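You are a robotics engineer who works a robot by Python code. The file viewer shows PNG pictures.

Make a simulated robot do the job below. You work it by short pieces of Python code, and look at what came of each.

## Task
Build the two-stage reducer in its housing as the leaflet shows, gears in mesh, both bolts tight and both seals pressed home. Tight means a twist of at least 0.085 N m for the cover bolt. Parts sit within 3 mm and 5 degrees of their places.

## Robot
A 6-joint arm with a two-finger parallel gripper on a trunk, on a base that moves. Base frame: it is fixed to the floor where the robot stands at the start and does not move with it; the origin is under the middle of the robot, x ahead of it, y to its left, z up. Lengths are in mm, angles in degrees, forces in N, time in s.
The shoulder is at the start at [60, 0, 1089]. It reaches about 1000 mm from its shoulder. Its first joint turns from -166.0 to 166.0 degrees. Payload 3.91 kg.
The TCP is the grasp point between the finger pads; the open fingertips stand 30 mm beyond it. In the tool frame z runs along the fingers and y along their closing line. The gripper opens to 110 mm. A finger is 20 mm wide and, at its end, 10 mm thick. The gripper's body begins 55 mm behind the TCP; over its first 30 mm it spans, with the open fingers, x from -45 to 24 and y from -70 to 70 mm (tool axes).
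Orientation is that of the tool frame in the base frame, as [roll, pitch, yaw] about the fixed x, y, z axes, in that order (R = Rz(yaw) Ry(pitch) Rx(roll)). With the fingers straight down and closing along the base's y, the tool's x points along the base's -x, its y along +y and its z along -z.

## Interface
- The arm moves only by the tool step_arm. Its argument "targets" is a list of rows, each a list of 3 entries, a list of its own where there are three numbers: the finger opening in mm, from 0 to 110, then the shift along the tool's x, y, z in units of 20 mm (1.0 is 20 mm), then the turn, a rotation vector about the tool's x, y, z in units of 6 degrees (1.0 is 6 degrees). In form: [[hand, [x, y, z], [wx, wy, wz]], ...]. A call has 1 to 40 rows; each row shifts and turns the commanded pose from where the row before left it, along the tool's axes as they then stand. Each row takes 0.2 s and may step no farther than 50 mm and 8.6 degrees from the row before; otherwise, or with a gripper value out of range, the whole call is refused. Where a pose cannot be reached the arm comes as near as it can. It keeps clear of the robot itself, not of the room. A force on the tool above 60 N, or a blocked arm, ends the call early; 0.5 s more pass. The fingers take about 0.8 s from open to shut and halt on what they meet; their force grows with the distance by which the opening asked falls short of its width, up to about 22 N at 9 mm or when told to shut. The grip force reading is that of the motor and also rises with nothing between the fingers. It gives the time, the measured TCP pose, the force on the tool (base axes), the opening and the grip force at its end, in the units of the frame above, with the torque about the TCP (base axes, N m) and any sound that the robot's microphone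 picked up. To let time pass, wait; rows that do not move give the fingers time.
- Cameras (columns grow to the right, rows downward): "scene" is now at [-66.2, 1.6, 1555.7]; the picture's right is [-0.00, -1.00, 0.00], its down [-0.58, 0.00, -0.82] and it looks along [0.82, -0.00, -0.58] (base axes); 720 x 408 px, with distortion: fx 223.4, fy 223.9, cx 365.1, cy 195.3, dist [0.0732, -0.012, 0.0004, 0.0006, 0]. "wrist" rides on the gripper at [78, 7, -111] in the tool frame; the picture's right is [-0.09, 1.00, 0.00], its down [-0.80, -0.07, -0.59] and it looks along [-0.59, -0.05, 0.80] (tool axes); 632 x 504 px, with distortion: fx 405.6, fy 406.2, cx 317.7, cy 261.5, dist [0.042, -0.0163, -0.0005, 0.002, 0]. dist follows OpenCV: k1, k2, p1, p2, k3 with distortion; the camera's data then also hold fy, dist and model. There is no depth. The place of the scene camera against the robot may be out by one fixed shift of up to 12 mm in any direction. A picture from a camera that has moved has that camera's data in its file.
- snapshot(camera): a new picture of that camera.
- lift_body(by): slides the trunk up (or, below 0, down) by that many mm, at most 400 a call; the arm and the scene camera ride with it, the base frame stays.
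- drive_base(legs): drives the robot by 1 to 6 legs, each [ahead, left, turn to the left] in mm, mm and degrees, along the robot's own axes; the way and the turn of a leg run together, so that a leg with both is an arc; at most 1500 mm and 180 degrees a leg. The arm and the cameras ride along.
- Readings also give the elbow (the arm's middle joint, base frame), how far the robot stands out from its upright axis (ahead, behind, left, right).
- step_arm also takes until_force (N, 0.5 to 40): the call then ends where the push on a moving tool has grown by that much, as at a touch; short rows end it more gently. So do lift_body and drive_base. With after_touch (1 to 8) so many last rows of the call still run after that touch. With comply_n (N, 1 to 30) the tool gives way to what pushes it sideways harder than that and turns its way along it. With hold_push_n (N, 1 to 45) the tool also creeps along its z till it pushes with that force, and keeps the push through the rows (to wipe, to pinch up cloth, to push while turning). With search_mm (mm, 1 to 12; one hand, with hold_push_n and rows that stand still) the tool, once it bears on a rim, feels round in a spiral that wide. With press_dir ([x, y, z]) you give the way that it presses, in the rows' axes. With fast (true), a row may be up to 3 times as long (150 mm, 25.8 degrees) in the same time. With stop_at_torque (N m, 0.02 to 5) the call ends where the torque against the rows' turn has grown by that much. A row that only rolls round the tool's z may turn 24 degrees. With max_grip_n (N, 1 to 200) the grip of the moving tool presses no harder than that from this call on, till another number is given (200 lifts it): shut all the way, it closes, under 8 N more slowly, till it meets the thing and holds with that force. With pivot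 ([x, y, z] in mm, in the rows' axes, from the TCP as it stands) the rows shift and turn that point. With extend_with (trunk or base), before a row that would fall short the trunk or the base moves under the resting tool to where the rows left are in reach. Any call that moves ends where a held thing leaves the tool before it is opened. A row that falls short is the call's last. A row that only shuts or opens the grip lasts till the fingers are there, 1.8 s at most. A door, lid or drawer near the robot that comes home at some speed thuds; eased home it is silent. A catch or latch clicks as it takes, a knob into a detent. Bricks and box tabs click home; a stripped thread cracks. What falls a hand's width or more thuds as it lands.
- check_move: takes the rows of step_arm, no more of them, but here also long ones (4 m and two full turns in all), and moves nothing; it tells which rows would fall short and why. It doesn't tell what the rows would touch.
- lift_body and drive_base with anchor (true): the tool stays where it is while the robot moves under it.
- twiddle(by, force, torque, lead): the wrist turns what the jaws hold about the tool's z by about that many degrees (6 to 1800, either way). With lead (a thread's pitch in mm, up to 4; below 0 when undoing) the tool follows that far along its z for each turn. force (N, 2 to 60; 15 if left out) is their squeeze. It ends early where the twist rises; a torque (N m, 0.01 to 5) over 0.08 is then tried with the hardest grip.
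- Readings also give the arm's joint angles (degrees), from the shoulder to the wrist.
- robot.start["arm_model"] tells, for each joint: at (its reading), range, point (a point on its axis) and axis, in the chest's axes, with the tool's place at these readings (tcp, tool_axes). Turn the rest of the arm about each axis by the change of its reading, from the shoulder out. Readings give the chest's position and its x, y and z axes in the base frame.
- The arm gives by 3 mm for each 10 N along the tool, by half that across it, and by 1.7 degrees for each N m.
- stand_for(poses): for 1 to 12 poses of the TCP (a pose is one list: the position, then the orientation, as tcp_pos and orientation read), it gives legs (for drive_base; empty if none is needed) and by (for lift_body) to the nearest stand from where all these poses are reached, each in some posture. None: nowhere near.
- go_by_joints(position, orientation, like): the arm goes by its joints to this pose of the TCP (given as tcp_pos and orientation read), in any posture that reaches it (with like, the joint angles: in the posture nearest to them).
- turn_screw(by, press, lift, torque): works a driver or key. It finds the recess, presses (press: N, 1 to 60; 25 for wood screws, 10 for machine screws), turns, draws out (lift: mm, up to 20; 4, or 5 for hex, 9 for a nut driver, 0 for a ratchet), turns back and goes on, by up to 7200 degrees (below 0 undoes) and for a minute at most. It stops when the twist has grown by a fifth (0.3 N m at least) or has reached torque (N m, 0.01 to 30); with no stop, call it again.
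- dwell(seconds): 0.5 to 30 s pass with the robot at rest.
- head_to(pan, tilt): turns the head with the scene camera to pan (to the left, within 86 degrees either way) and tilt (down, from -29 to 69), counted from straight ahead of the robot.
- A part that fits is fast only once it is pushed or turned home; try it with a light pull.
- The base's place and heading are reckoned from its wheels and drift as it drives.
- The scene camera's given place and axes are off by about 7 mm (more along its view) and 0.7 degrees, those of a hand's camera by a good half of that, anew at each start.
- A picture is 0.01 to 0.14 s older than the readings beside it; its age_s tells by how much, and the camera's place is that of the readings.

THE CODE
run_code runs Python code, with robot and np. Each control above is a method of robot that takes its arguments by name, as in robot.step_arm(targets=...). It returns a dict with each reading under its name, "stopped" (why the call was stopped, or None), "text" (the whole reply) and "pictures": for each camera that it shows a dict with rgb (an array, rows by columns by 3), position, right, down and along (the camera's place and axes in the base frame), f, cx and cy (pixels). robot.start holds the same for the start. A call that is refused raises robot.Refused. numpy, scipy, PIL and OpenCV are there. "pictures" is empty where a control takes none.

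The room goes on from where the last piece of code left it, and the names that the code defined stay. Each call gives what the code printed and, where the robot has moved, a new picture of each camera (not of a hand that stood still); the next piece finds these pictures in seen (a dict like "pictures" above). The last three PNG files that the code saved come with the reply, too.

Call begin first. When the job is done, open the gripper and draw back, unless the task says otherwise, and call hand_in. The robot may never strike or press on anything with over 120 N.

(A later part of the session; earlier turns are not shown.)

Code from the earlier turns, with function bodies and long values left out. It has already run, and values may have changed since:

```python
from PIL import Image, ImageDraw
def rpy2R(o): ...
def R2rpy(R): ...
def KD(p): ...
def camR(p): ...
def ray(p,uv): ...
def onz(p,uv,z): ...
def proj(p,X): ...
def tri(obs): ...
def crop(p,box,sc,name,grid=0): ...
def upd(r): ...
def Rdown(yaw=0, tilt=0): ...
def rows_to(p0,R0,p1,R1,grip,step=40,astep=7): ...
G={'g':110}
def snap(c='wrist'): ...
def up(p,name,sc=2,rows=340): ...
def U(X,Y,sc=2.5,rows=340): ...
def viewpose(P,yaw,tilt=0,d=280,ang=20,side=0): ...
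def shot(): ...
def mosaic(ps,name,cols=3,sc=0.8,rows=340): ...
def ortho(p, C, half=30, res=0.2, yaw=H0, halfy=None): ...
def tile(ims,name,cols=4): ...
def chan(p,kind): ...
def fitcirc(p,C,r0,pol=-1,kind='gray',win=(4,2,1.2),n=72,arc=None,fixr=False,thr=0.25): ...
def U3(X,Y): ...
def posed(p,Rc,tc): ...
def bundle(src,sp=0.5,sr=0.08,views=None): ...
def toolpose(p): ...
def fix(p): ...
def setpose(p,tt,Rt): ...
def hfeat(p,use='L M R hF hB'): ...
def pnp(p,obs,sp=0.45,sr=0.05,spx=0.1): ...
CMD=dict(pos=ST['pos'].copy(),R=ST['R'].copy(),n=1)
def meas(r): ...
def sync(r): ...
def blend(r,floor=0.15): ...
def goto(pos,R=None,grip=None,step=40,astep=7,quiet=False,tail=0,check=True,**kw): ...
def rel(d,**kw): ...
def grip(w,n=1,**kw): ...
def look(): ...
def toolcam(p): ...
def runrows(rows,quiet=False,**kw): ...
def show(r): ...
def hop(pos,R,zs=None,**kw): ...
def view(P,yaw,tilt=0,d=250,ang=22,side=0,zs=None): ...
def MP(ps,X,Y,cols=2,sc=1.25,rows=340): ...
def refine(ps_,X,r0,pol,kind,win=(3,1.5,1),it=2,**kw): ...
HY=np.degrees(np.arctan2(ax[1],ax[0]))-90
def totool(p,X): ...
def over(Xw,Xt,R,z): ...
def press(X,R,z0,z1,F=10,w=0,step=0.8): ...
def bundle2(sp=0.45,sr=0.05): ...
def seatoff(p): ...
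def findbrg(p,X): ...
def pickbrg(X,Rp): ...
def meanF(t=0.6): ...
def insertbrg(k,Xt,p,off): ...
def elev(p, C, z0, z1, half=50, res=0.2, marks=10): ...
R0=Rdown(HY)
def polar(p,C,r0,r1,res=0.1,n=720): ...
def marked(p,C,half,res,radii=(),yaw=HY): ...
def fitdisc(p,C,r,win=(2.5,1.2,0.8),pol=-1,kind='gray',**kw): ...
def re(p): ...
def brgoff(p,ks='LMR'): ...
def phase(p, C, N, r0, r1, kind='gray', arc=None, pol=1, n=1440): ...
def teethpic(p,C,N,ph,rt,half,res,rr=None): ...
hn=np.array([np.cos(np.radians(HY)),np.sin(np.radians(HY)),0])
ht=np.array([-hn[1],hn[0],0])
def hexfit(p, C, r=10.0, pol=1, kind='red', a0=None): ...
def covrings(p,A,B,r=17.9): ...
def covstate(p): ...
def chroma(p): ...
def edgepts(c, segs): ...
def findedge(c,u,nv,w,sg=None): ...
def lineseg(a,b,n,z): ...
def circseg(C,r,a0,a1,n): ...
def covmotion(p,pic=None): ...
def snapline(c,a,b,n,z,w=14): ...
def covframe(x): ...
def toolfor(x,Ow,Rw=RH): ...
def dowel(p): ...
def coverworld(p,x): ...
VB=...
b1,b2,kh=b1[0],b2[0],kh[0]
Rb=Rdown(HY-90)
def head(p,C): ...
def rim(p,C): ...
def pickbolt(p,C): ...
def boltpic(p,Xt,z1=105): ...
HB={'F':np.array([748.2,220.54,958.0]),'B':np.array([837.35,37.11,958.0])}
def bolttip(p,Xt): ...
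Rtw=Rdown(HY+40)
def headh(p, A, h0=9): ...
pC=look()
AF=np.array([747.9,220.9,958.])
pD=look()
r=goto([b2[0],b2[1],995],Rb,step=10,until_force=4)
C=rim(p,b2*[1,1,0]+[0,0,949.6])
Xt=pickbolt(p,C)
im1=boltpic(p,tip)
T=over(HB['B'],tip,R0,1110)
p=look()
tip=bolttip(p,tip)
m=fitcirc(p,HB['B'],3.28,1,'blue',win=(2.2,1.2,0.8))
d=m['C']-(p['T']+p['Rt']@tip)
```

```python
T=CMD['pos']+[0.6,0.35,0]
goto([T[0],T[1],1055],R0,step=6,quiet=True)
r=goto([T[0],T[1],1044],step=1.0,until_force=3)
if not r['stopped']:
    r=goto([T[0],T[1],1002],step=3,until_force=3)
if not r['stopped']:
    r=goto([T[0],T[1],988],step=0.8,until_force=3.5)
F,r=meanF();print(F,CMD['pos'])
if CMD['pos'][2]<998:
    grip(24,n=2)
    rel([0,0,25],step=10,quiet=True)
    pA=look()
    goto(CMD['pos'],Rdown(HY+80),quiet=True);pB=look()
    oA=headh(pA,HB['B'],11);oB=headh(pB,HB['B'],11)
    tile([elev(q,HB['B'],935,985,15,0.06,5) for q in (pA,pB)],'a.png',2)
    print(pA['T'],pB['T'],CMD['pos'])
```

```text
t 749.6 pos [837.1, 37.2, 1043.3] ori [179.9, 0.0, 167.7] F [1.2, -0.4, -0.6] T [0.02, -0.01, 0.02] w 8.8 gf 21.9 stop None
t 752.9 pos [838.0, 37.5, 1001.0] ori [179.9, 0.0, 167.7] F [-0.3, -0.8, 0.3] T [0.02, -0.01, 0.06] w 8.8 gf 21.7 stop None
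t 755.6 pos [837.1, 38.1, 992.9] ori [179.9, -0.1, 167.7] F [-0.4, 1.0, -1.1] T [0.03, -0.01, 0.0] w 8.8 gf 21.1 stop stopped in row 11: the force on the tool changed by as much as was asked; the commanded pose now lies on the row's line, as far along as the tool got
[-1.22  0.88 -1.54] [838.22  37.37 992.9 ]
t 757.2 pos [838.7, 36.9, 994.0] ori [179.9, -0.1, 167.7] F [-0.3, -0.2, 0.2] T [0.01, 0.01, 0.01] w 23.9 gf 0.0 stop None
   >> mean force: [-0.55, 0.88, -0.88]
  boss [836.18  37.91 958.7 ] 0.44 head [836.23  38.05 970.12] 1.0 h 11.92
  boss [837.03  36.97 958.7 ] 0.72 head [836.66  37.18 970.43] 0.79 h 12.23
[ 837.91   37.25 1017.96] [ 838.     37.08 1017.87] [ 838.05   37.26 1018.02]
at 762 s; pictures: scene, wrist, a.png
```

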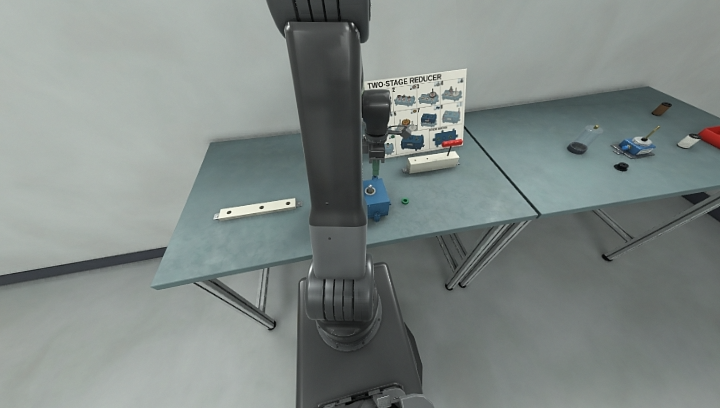

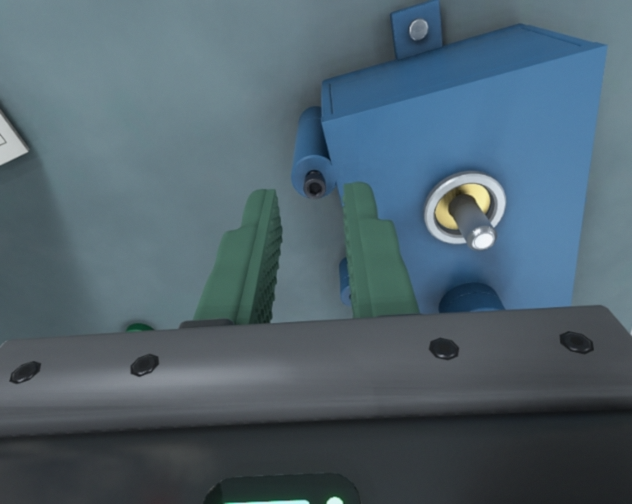

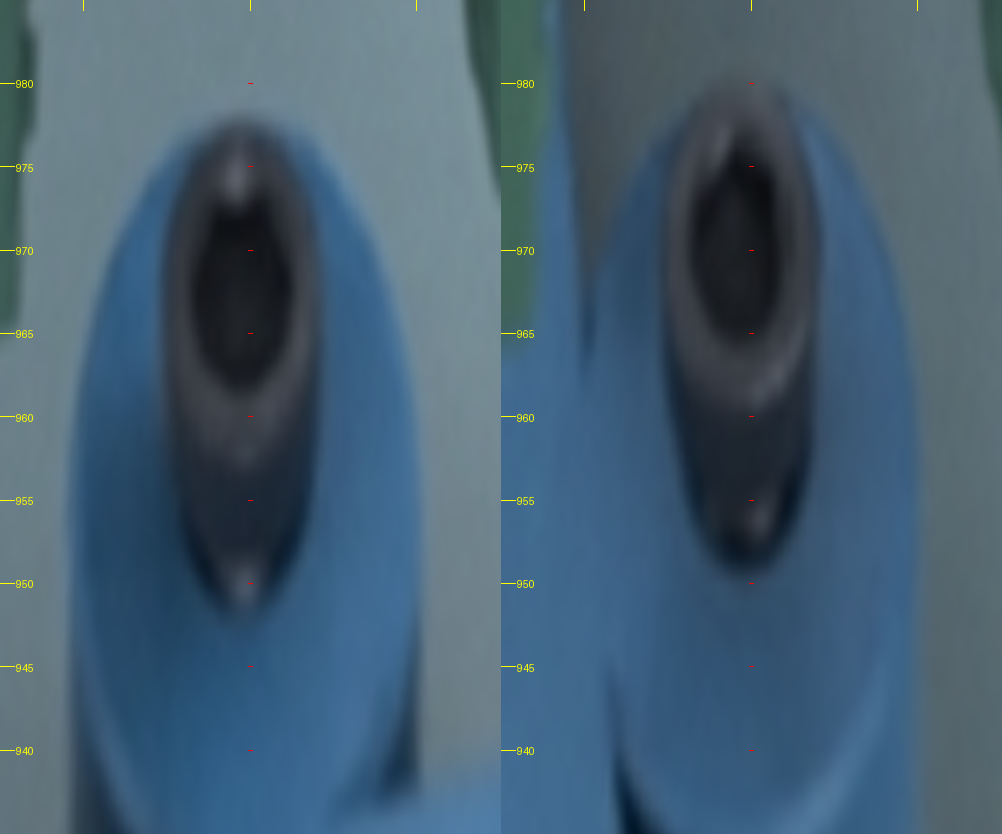

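```python
AB=HB['B']+0.5*ht-0.55*hn
goto([AB[0],AB[1],1005],Rtw,grip=20,quiet=True)
r=goto([AB[0],AB[1],995],Rtw,step=4,until_force=4)
r=robot.twiddle(by=960,force=15,lead=1.0);sync(r);show(r)
G['g']=r['grip_width']
goto([AB[0],AB[1],1018],grip=30,quiet=True)
goto([AB[0],AB[1],1018],Rdown(HY+80),quiet=True);pC=look()
o=headh(pC,AB,9.5)
if o[0]<10.7:
    goto([AB[0],AB[1],1005],Rtw,grip=20,quiet=True)
    r=goto([AB[0],AB[1],993.2],Rtw,step=4,until_force=4)
    r=robot.twiddle(by=1200,force=15,lead=1.0);sync(r);show(r)
    G['g']=r['grip_width']
    goto([AB[0],AB[1],1018],grip=30,quiet=True)
    goto([AB[0],AB[1],1018],Rdown(HY+80),quiet=True);pD=look()
    headh(pD,AB,7.5)
    tile([elev(q,AB,935,985,15,0.06,5) for q in (pB,pC,pD)],'a.png',3)
```

```text
t 764.8 pos [837.1, 37.2, 994.2] ori [-180.0, -0.1, -152.3] F [1.0, -0.9, -0.2] T [0.01, 0.04, 0.02] w 20.2 gf 0.0 stop None
t 821.5 pos [835.9, 37.9, 992.4] ori [-179.6, 0.4, 146.3] F [0.1, 0.0, 0.8] T [-0.01, 0.02, 0.01] w 16.7 gf 0.0 stop None
   >> mean force: [0.11, 0.29, -0.4]
   >> fingers rolled: 960.0
   >> strokes: 7
  boss [836.53  37.08 958.7 ] 0.69 head [836.12  37.31 968.27] 1.0 h 10.07
t 828.8 pos [837.3, 35.5, 993.3] ori [-179.9, -0.3, -152.4] F [0.3, 1.1, 0.0] T [0.02, 0.01, 0.02] w 19.5 gf 0.0 stop None
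t 896.3 pos [836.9, 36.0, 991.4] ori [-179.6, 0.6, 87.0] F [0.9, 0.4, 0.4] T [-0.01, -0.01, 0.0] w 15.8 gf 0.2 stop None
   >> mean force: [0.03, 0.04, 0.32]
   >> fingers rolled: 1200.0
   >> strokes: 8
  boss [836.19  36.1  958.7 ] 0.65 head [835.81  36.32 966.17] 1.0 h 7.97
at 903 s; pictures: scene, wrist, a.png
```

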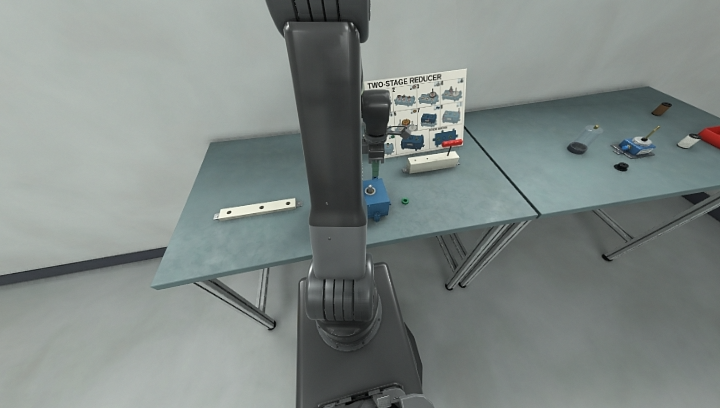

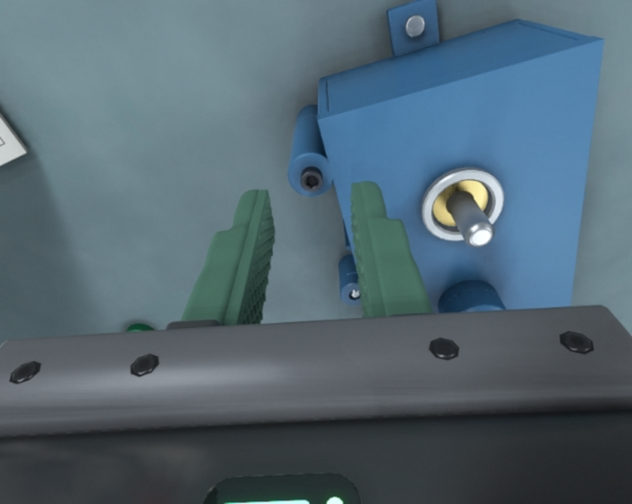

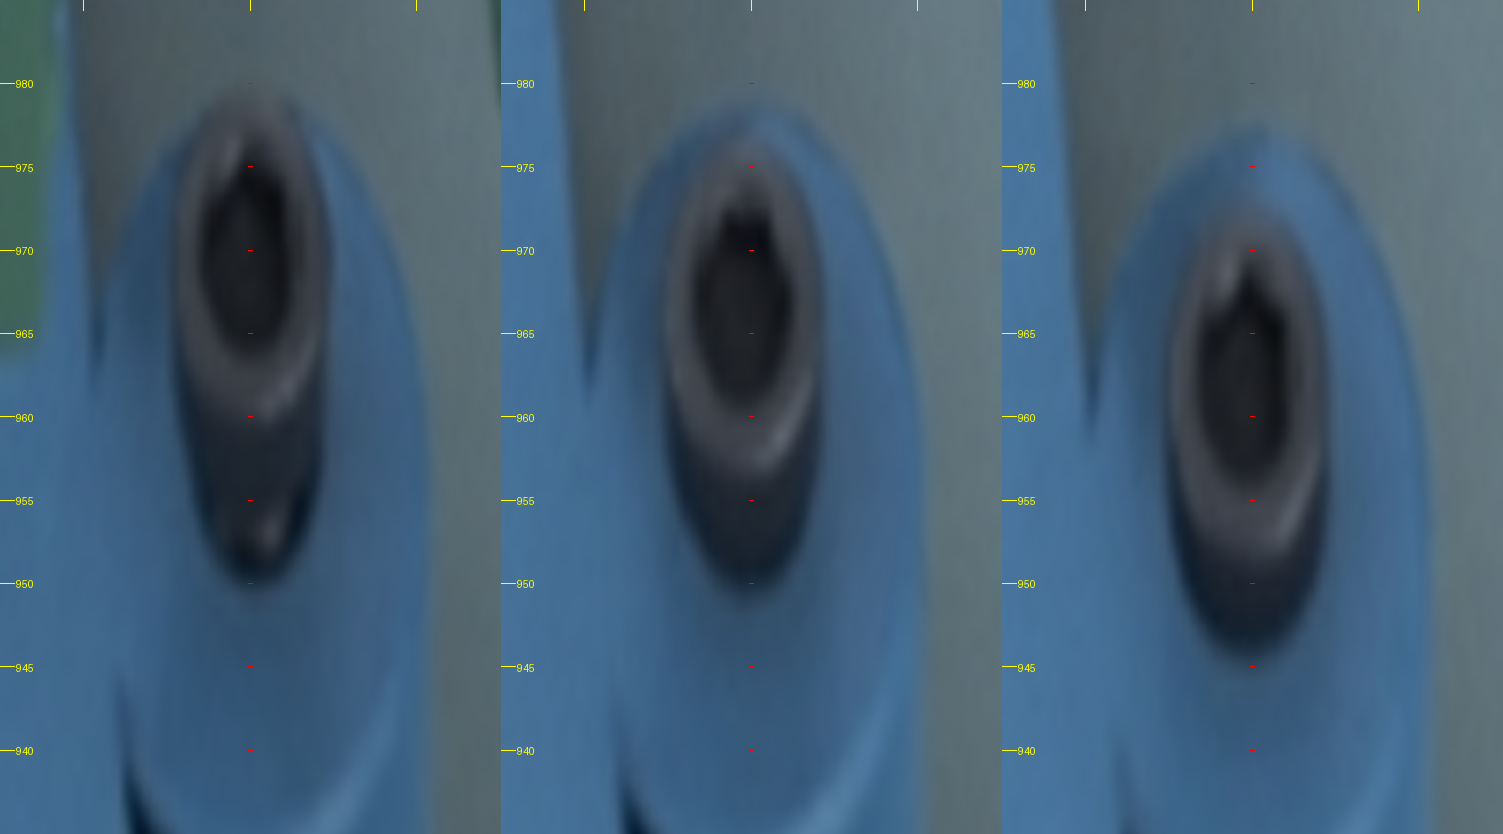

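```python
G['g']=104
hop([kh[0],kh[1],1050],Rdown(HY-70),zs=1070,quiet=True);pK0=look()
goto([kh[0],kh[1],1050],R0,quiet=True);pK=look()
tile([marked(q,[kh[0],kh[1],990],55,0.14) for q in (pK0,pK)],'a.png',2)
tile([elev(q,kh,915,1000,20,0.08,5) for q in (pK0,pK,VB[3])],'b.png',3)
```

```text
at 913 s; pictures: scene, wrist, a.png, b.png
```

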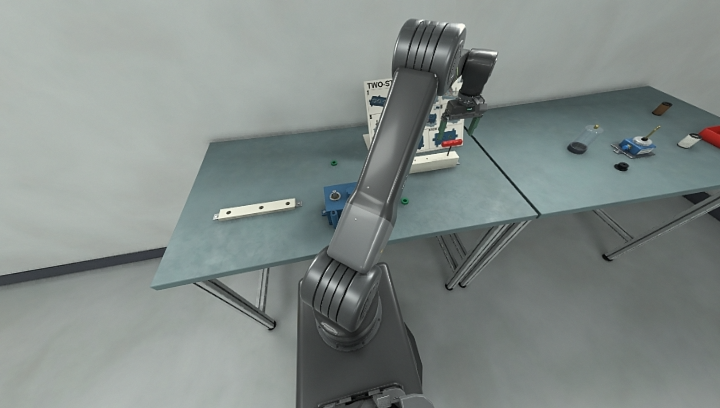

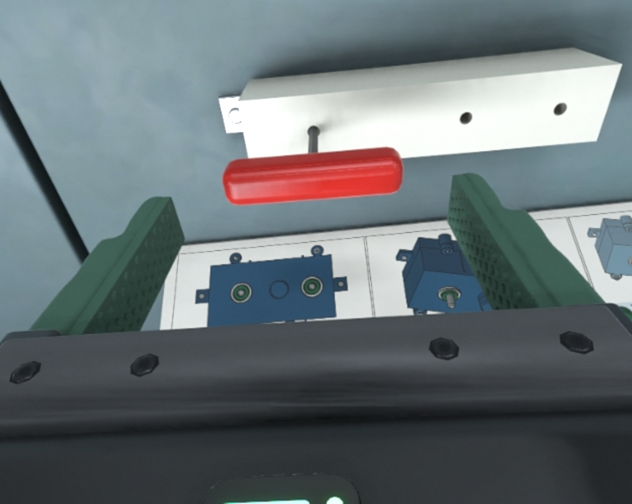

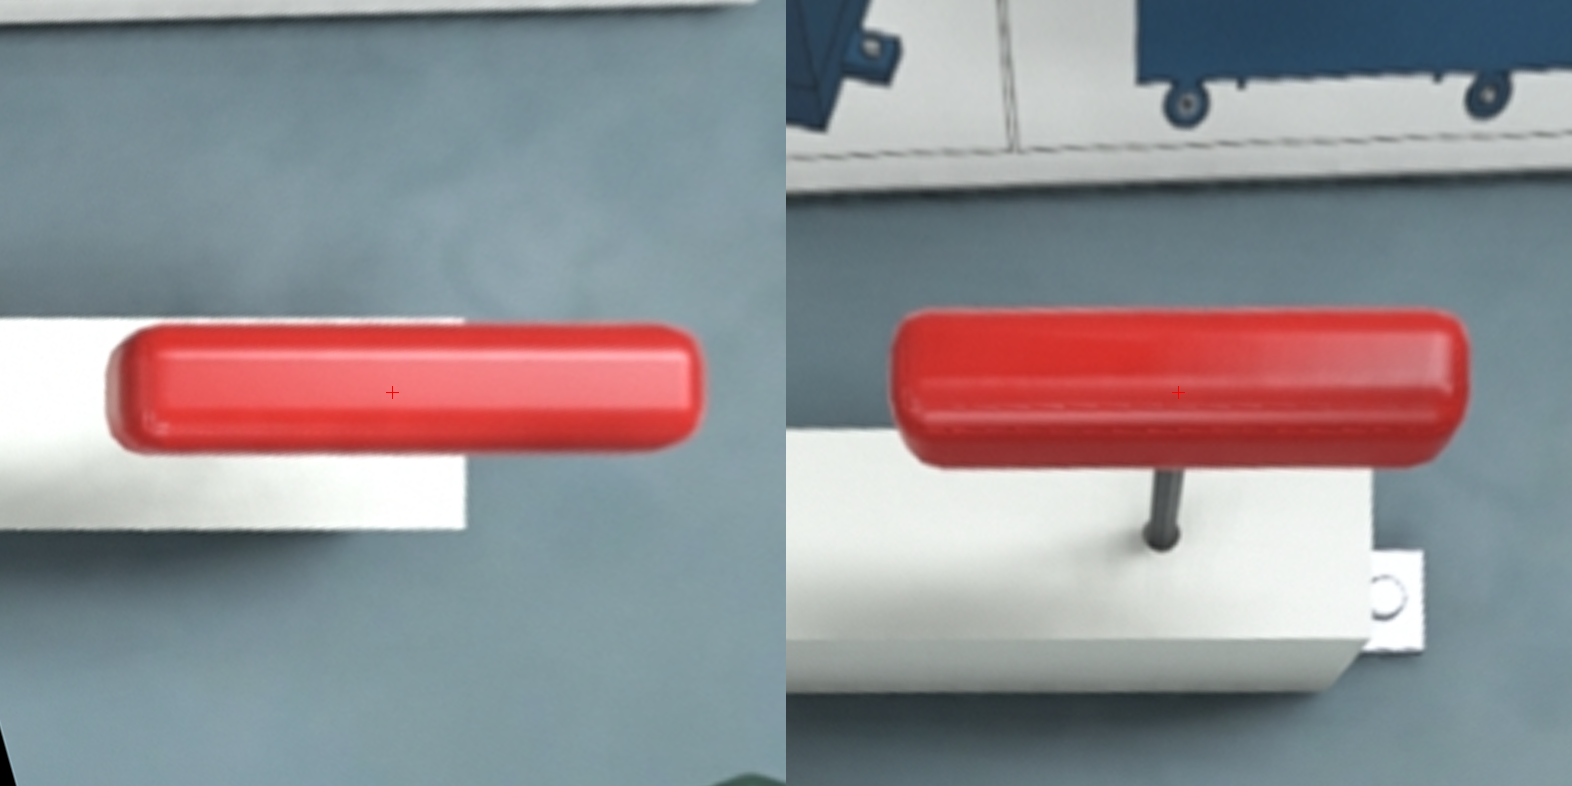

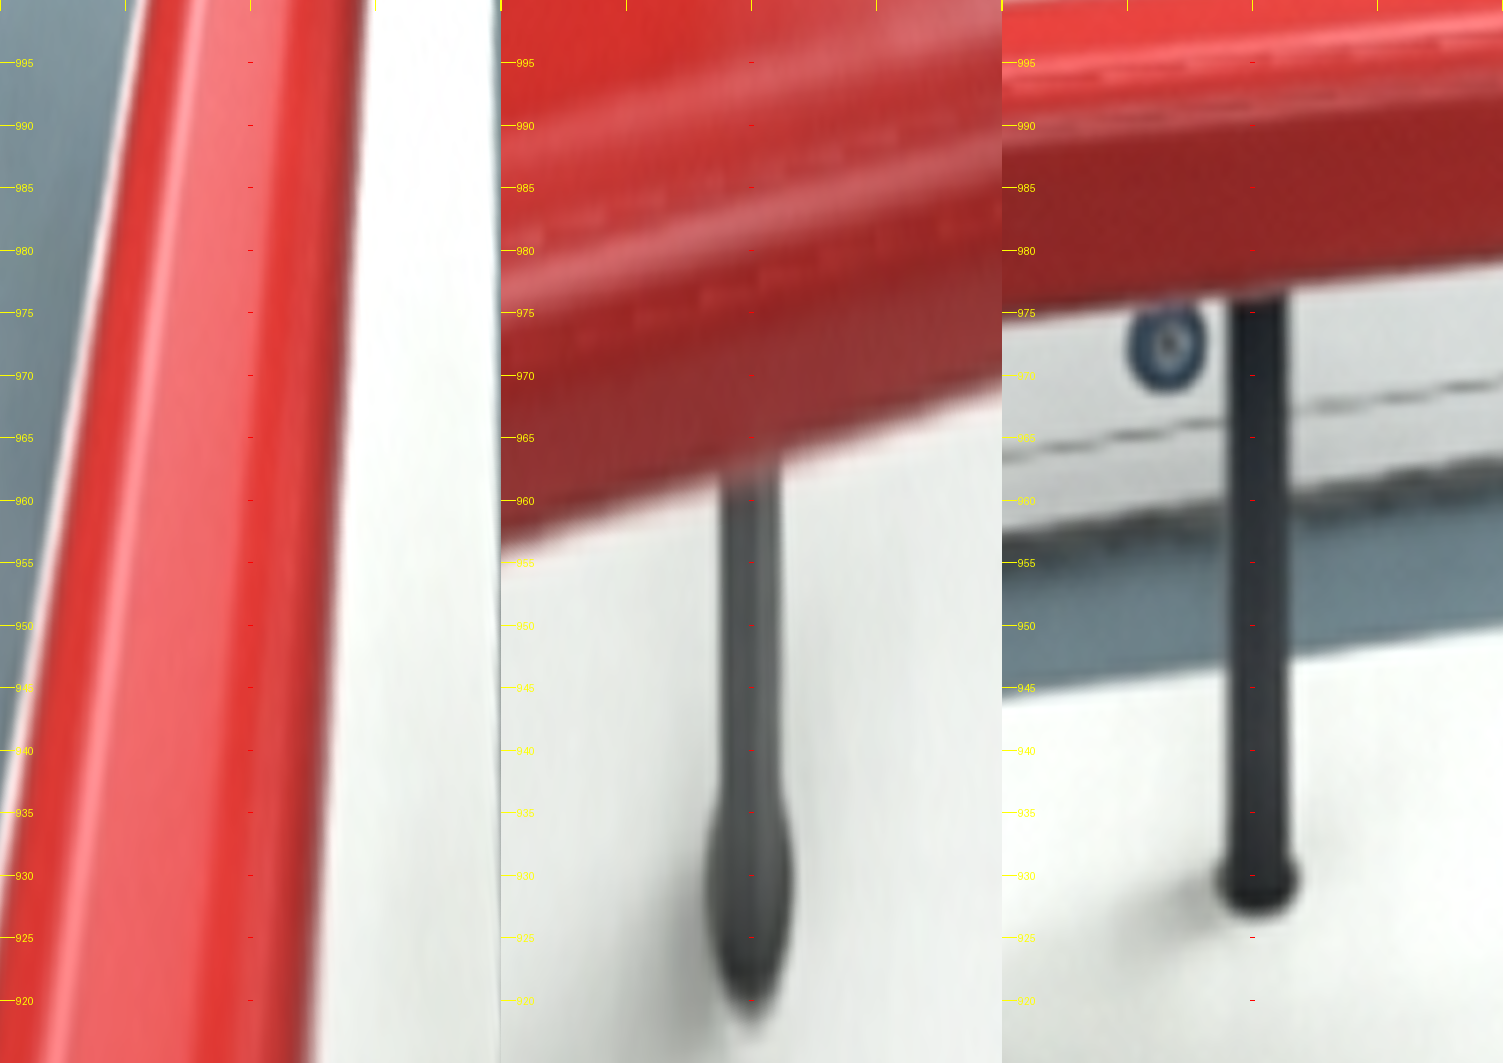

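```python
KP=np.array([kh[0],kh[1],1009.0])-0.35*ht+0.2*hn+(CMD['pos']-pK['T'])*[1,1,0]
r=goto(KP,R0,step=6,until_force=4);assert not r['stopped']
pK1=look()
r=grip(0,n=2);assert 76<r['grip_width']<82
pK2=look();KPc=CMD['pos'].copy();print(KPc,pK2['T'])
r=rel([0,0,56],step=3,until_force=6);assert not r['stopped']
rel([0,0,14],step=10,quiet=True)
p=look();F,r=meanF();print(F)
def keypic(p,Xt,z0=60,z1=140):
    q=toolcam(p);im=crop(p,(275,70,355,200),8,None);d=ImageDraw.Draw(im)
    for z in range(z0,z1,5):
        for y in (-2.5,2.5):
            u=(proj(q,[Xt[0],Xt[1]+y,z])+.5-[275,70])*8;d.ellipse([u[0]-1.5,u[1]-1.5,u[0]+1.5,u[1]+1.5],fill=(255,0,0))
        if z%10==0: d.text((u[0]+20,u[1]-5),str(z),fill=(255,255,0))
    return np.array(im)
tile([keypic(pK2,[0,0.3]),keypic(p,[0,0.3])],'a.png',2)
```

```text
t 915.6 pos [852.4, -294.3, 1009.5] ori [179.9, 0.2, 167.5] F [0.1, -0.3, -0.3] T [-0.01, 0.0, 0.04] w 104.2 gf 0.1 stop None
t 917.5 pos [853.5, -293.7, 1010.1] ori [-179.7, 0.0, 167.5] F [-0.4, -0.8, 0.0] T [0.01, 0.0, 0.01] w 79.1 gf 21.8 stop None
   >> mean force: [0.06, -0.02, 0.02]
[ 853.14 -293.95 1009.08] [ 852.9  -293.89 1009.25]
t 922.1 pos [853.3, -292.9, 1065.3] ori [-179.7, 0.0, 167.5] F [-0.1, -0.1, -0.8] T [-0.03, -0.01, -0.01] w 79.1 gf 21.7 stop None
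[ 0.19  0.11 -0.49]
at 924 s; pictures: scene, wrist, a.png
```

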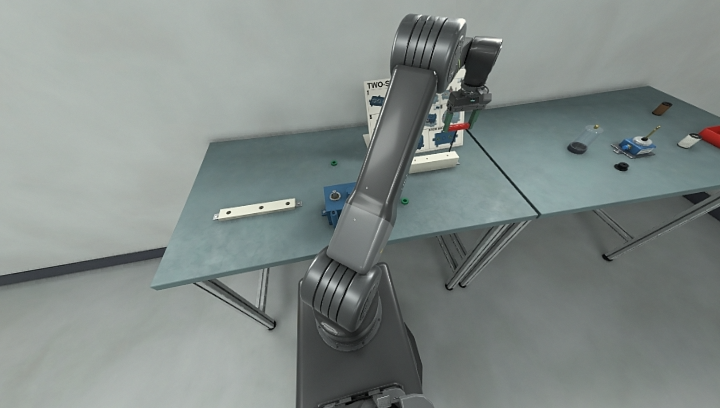

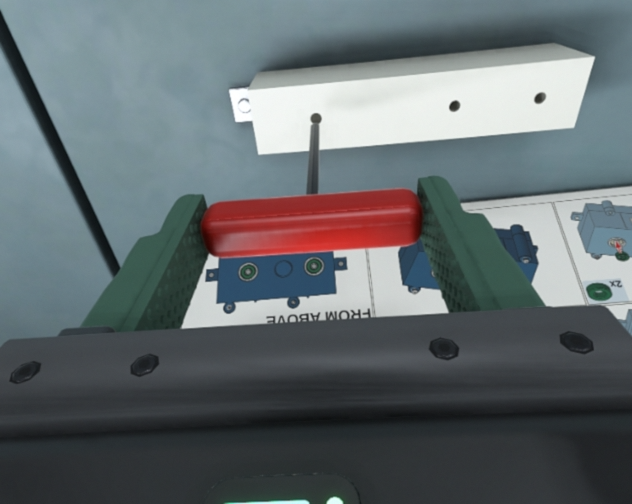

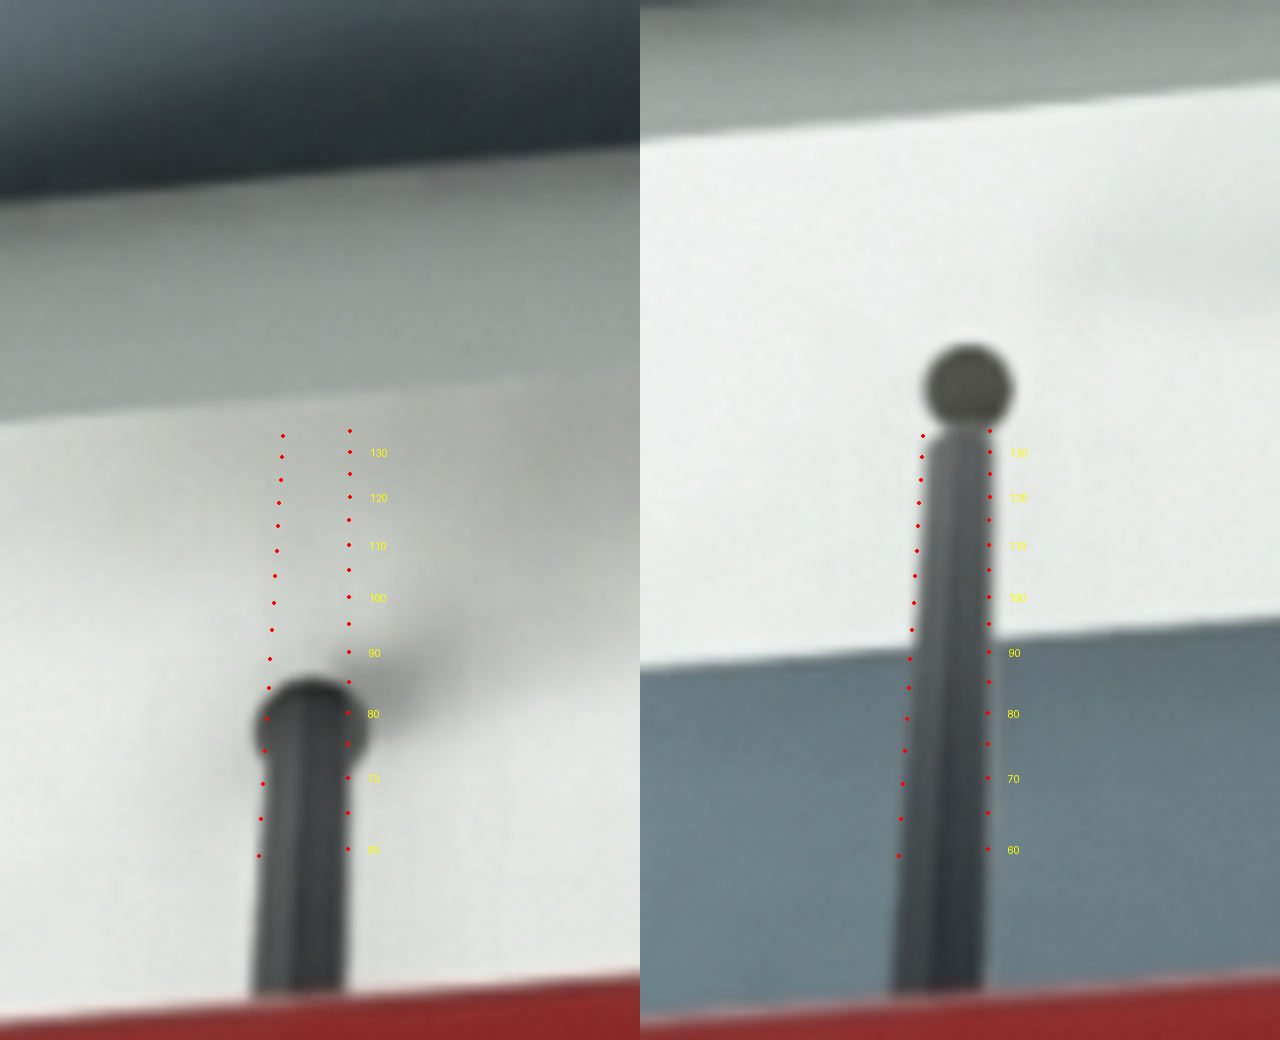

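```python
KT=np.array([-0.2,0.5,127.6])
goto([*CMD['pos'][:2],1140],quiet=True)
Rk=Rdown(HY+45)
AB=np.array([837.0,37.3,964.7])
T=over(AB,KT,Rk,1140);goto(T,Rk,step=25,quiet=True)
goto([T[0],T[1],1118],Rk,step=10)
p=look()
def keytip(p,Xt,kind='blu',pol=1):
    q=toolcam(p);m=fitcirc(q,Xt,2.6,pol,kind,win=(1.4,1,0.7),arc=(-100,100),fixr=True);print('  key tip',m['C'],round(m['inl'],2));return m['C']
def headc(p,A):
    a=np.degrees(np.arctan2(*(np.array(A)[:2]-p['position'][:2])[::-1]))
    m=fitcirc(p,[A[0],A[1],964.2],4.85,1,'blu',win=(1.8,1,0.7),arc=(a-110,a+110),fixr=True);print('  head',m['C'],round(m['inl'],2));return m['C']
H=headc(p,AB)
tile([keypic(p,KT,110,135),np.pad(marked(p,H,8,0.025,(2.9,4.85)),((0,399),(0,0),(0,0)))[:,:640]],'a.png',2)
tile([marked(q,headc(q,A),7,0.025,(2.9,)) for q,A in ((pD,AB),)],'b.png',1)
```

```text
t 929.5 pos [837.0, 36.8, 1118.4] ori [180.0, 0.1, -147.5] F [0.9, -0.5, -0.1] T [0.0, 0.0, -0.01] w 79.1 gf 22.2 stop None
  head [837.19  37.13 964.2 ] 1.0
  head [836.28  37.14 964.2 ] 1.0
at 930 s; pictures: scene, wrist, a.png, b.png
```

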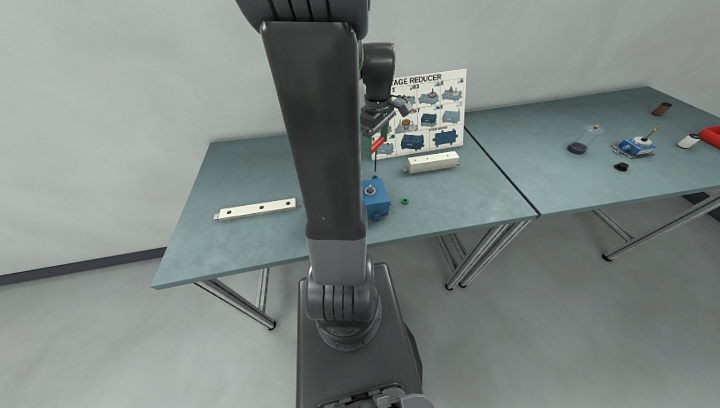

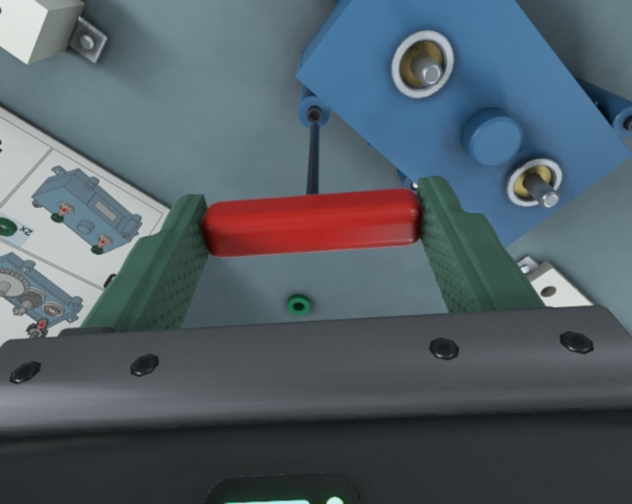

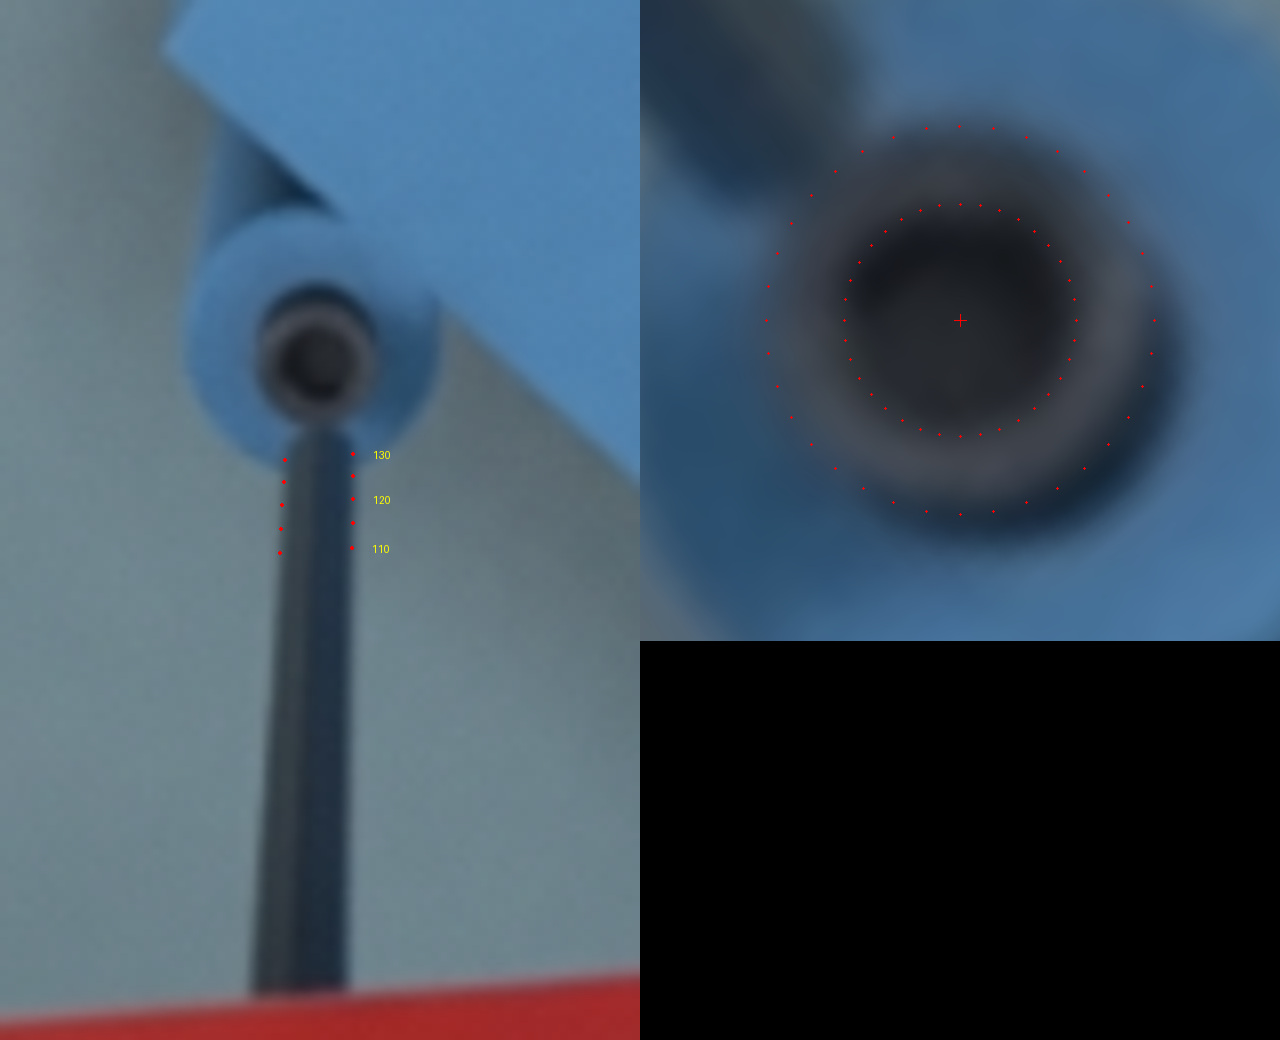

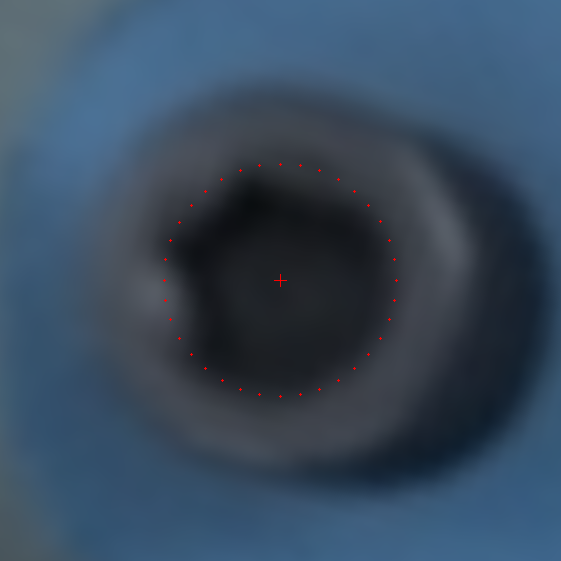

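```python
KT=np.array([-0.1,0.55,127.6])
Hc=H+(CMD['pos']-p['T']);Hc[2]=964.7;print(Hc)
Yk=HY+20;Rk=Rdown(Yk)
T=over(Hc,KT,Rk,1098);goto(T,Rk,step=8,quiet=True)
p1=look()
r=goto([T[0],T[1],1086],step=0.7,until_force=3)
F,r=meanF();print(F,CMD['pos'],r['torque'])
p2=look()
tile([keypic(p1,KT,110,135),keypic(p2,KT,110,135)],'a.png',2)
```

```text
[837.36  37.12 964.7 ]
t 935.0 pos [837.7, 35.6, 1090.6] ori [179.7, 0.1, -172.1] F [1.0, 0.7, -0.5] T [0.04, -0.1, -0.02] w 79.1 gf 22.3 stop stopped in row 13: the force on the tool changed by as much as was asked; the commanded pose now lies on the row's line, as far along as the tool got
[ 0.4   1.04 -0.85] [ 837.26   36.64 1090.58] [0.05, -0.09, -0.01]
at 936 s; pictures: scene, wrist, a.png
```

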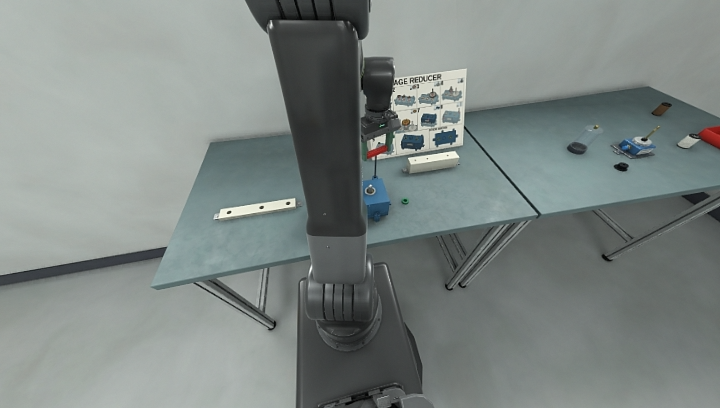

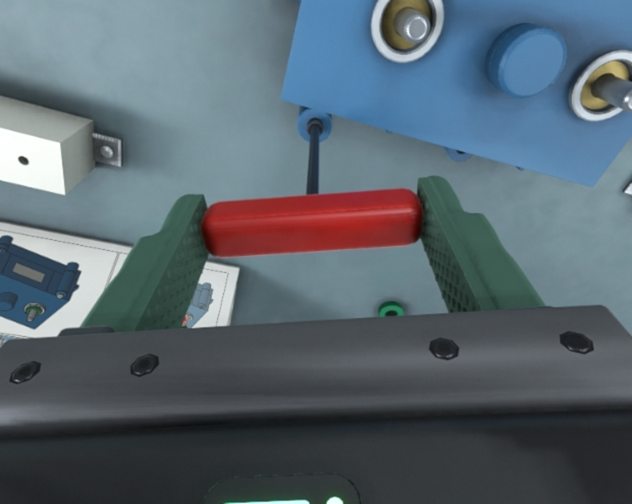

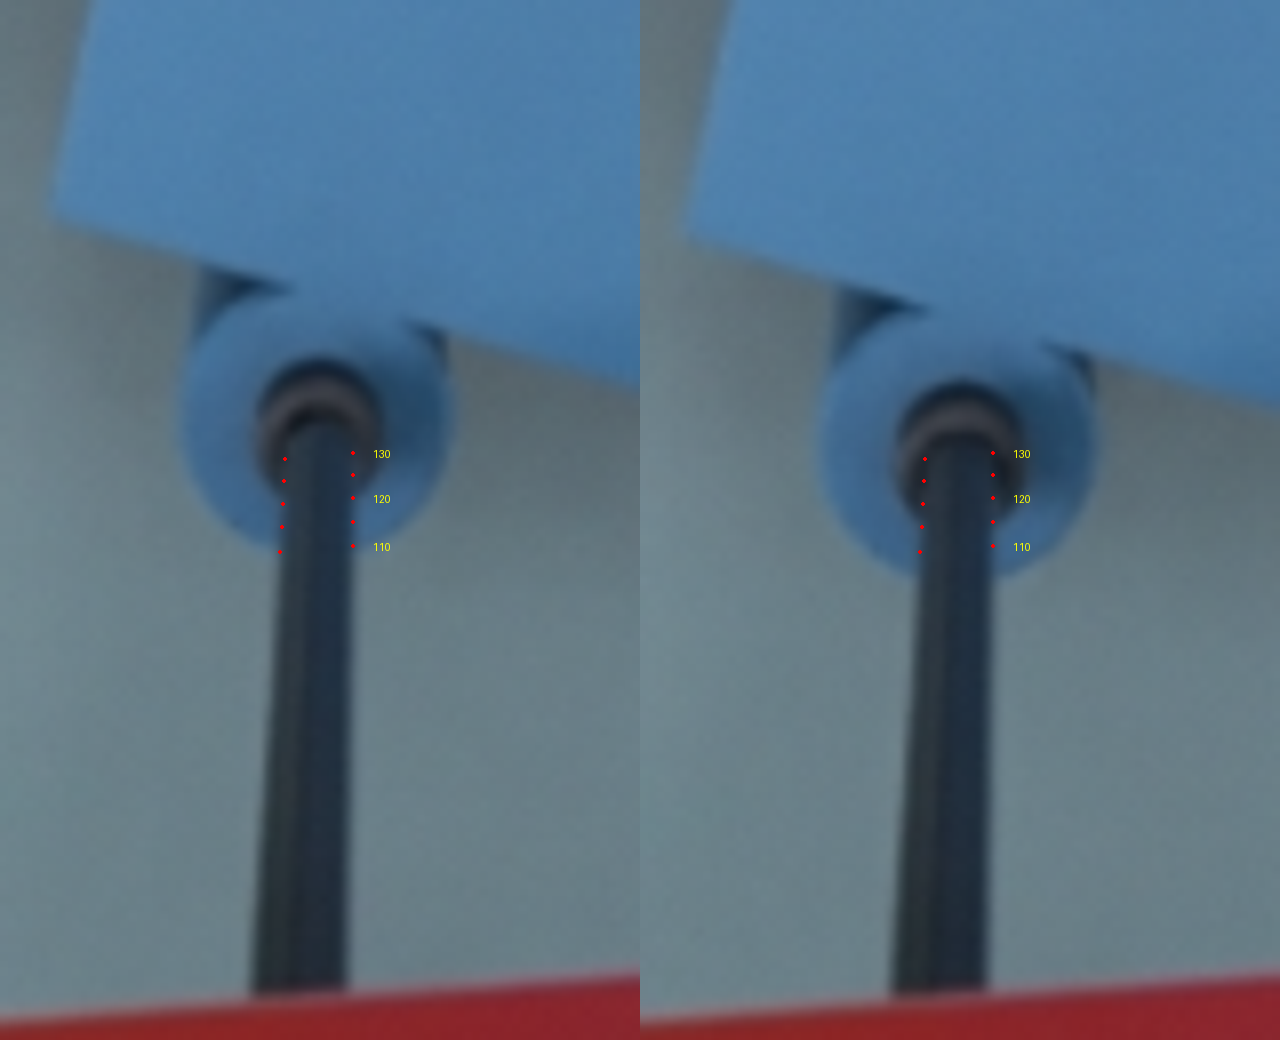

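```python
def meanFT(n=4):
    Fs=[];Ts=[];zs=[]
    for i in range(n):
        r=upd(robot.dwell(seconds=0.5));Fs.append(r['mean force']);Ts.append(r['torque'])
        if 'sound' in r['text'] or 'heard' in r['text']: print(r['text'])
    return np.mean(Fs,0),np.mean(Ts,0),r
T=CMD['pos']+[0.4,0.5,0]
goto([T[0],T[1],1090.6],quiet=True)
r=goto([T[0],T[1],1084],step=0.6,until_force=6)
F,Tq,r=meanFT();print(F,Tq,CMD['pos'])
p2=look();print(p2['T'],p2.get('Tm'))
tile([keypic(p2,KT,110,135)],'a.png',1)
```

```text
t 938.1 pos [837.6, 37.0, 1091.2] ori [179.8, 0.1, -172.1] F [1.1, -0.5, 0.1] T [0.01, -0.09, -0.04] w 79.1 gf 21.7 stop stopped in row 5: the force on the tool changed by as much as was asked; the commanded pose now lies on the row's line, as far along as the tool got
[ 0.67  0.21 -0.53] [ 0.04 -0.07  0.01] [ 837.73   37.21 1091.2 ]
[ 837.38   36.87 1091.16] [ 836.73   36.24 1091.09]
at 941 s; pictures: scene, wrist, a.png
```

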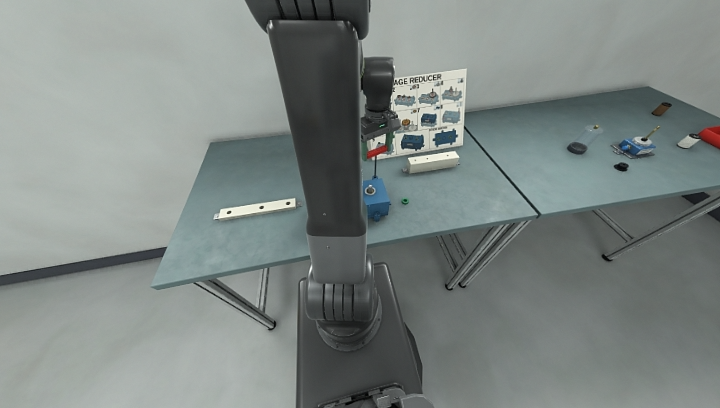

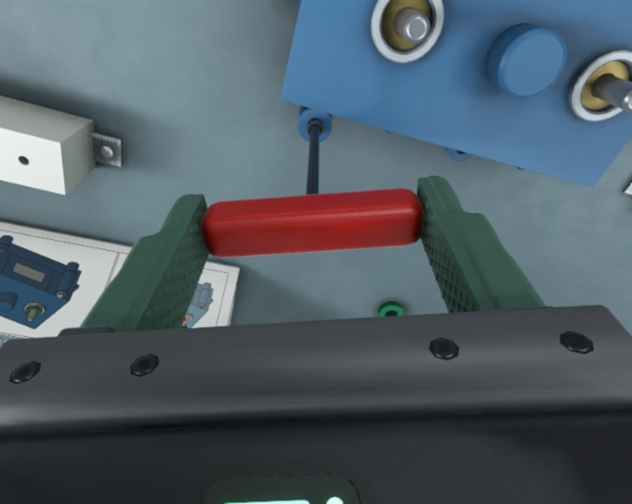

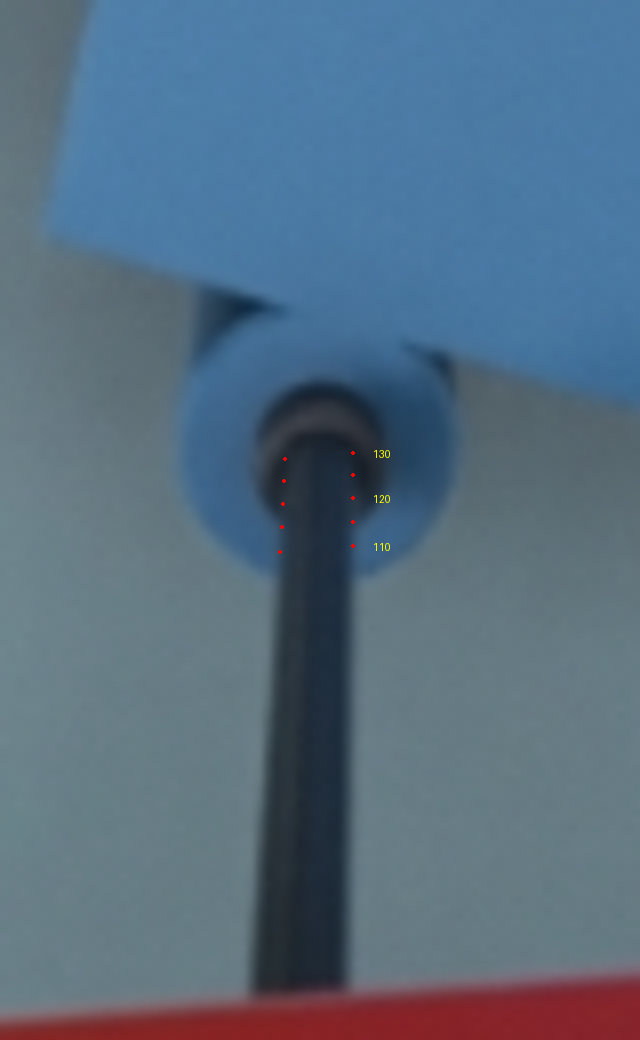

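```python
def keyto(A,Y,z,**kw):
    R=Rdown(Y);n=CMD['n'];pos=over(A,KT,R,z)
    rows=rows_to(CMD['pos'],CMD['R'],pos,R,0,step=0.8,astep=kw.pop('astep',1.5))
    r=upd(robot.step_arm(targets=rows+[[0,[0,0,0],[0,0,0]]]*2,**kw))
    if r['stopped']: sync(r);print('STOP',r['stopped'])
    else: CMD['pos'],CMD['R']=pos,R
    known=('time','tcp_pos','orientation','ft_force','torque','grip_width','grasp_force','joint angles','elbow','trunk travel left','robot x, y','stands out','chest position','chest axes','head pan','joints allow','mean force','stopped')
    for l in r['text'].split('\n'):
        if not l.startswith(known): print('   >>',l)
    return r
A=CMD['pos']+CMD['R']@KT;print(A)
zk=1089.4
r=keyto(A,Yk,zk);print(r['mean force'],r['torque'],r['tcp_pos'])
for i in range(8):
    Yk-=4
    r=keyto(A,Yk,zk);F,Tq,r=meanFT(2);print(round(Yk-HY,1),F,Tq,r['tcp_pos'],r['orientation'])
    if Tq[2]>0.1 or F[2]<1.5: break
```

```text
[837.74  37.87 963.6 ]
[-0.1, 0.64, 4.37] [0.07, -0.09, 0.01] [837.6, 36.9, 1090.9]
16.0 [0.51 1.14 3.54] [ 0.12 -0.07  0.01] [837.4, 37.6, 1090.9] [-179.8, 0.1, -176.0]
12.0 [0.55 0.33 3.89] [ 0.02 -0.04  0.01] [836.2, 36.7, 1090.6] [179.9, 0.2, 179.8]
8.0 [0.37 0.34 3.76] [ 0.04 -0.07  0.04] [836.6, 36.9, 1090.6] [180.0, 0.0, 175.8]
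4.0 [-0.79  0.74  3.94] [0.08 0.06 0.06] [836.7, 37.0, 1090.6] [-180.0, 0.0, 171.8]
0.0 [-0.16  0.28  3.81] [ 0.   -0.02  0.04] [836.5, 37.1, 1090.6] [-179.9, 0.0, 168.0]
-4.0 [0.55 0.94 3.64] [ 0.01 -0.04  0.08] [836.4, 37.0, 1090.6] [180.0, 0.0, 163.9]
-8.0 [-0.43  1.04  3.86] [0.06 0.08 0.08] [837.5, 37.5, 1091.2] [-179.9, -0.1, 159.9]
-12.0 [0.44 0.64 3.58] [-0.01 -0.02  0.07] [837.2, 37.5, 1091.2] [-179.9, 0.1, 156.1]
at 959 s; pictures: scene, wrist
```

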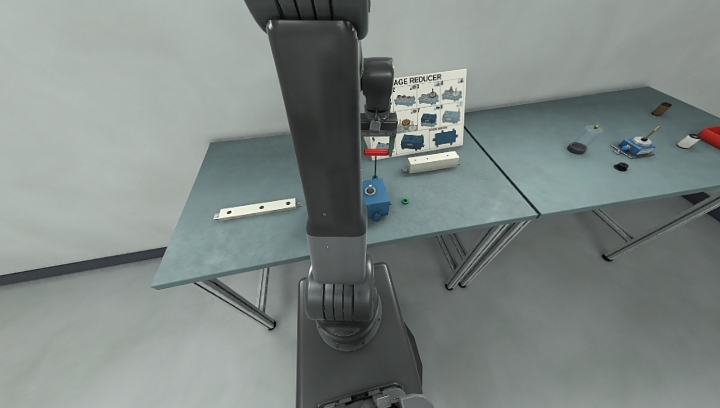

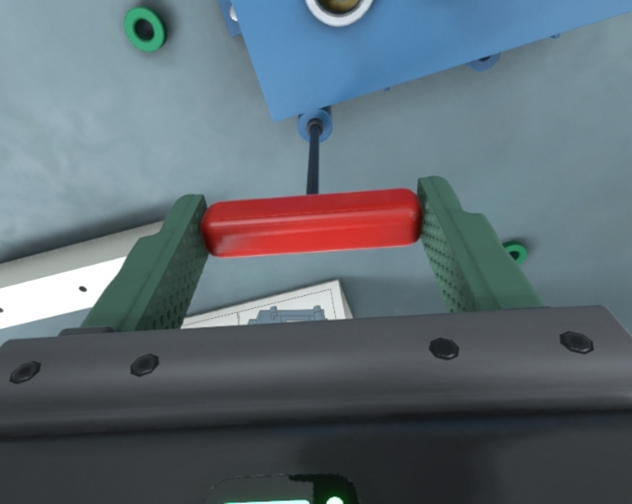

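```python
for i in range(12):
    Yk-=4
    r=keyto(A,Yk,zk);F,Tq,r=meanFT(4);print(round(Yk-HY,1),F,np.round(Tq*1000),r['tcp_pos'],r['orientation'])
    if Tq[2]>0.145 or F[2]<1.5: break
```

```text
-16.0 [-0.64  1.04  3.83] [ 28.  75. 118.] [837.7, 37.3, 1091.2] [-179.9, -0.1, 152.2]
-20.0 [0.48 0.82 3.58] [  8. -30. 125.] [837.4, 37.5, 1091.2] [-179.9, 0.0, 147.9]
-24.0 [0.37 0.82 3.56] [ 25. -12. 103.] [837.4, 37.6, 1091.2] [-179.9, 0.0, 143.8]
-28.0 [0.61 0.67 3.69] [  3. -25. 150.] [837.5, 37.6, 1091.2] [-179.9, 0.0, 140.2]
at 971 s; pictures: scene, wrist
```

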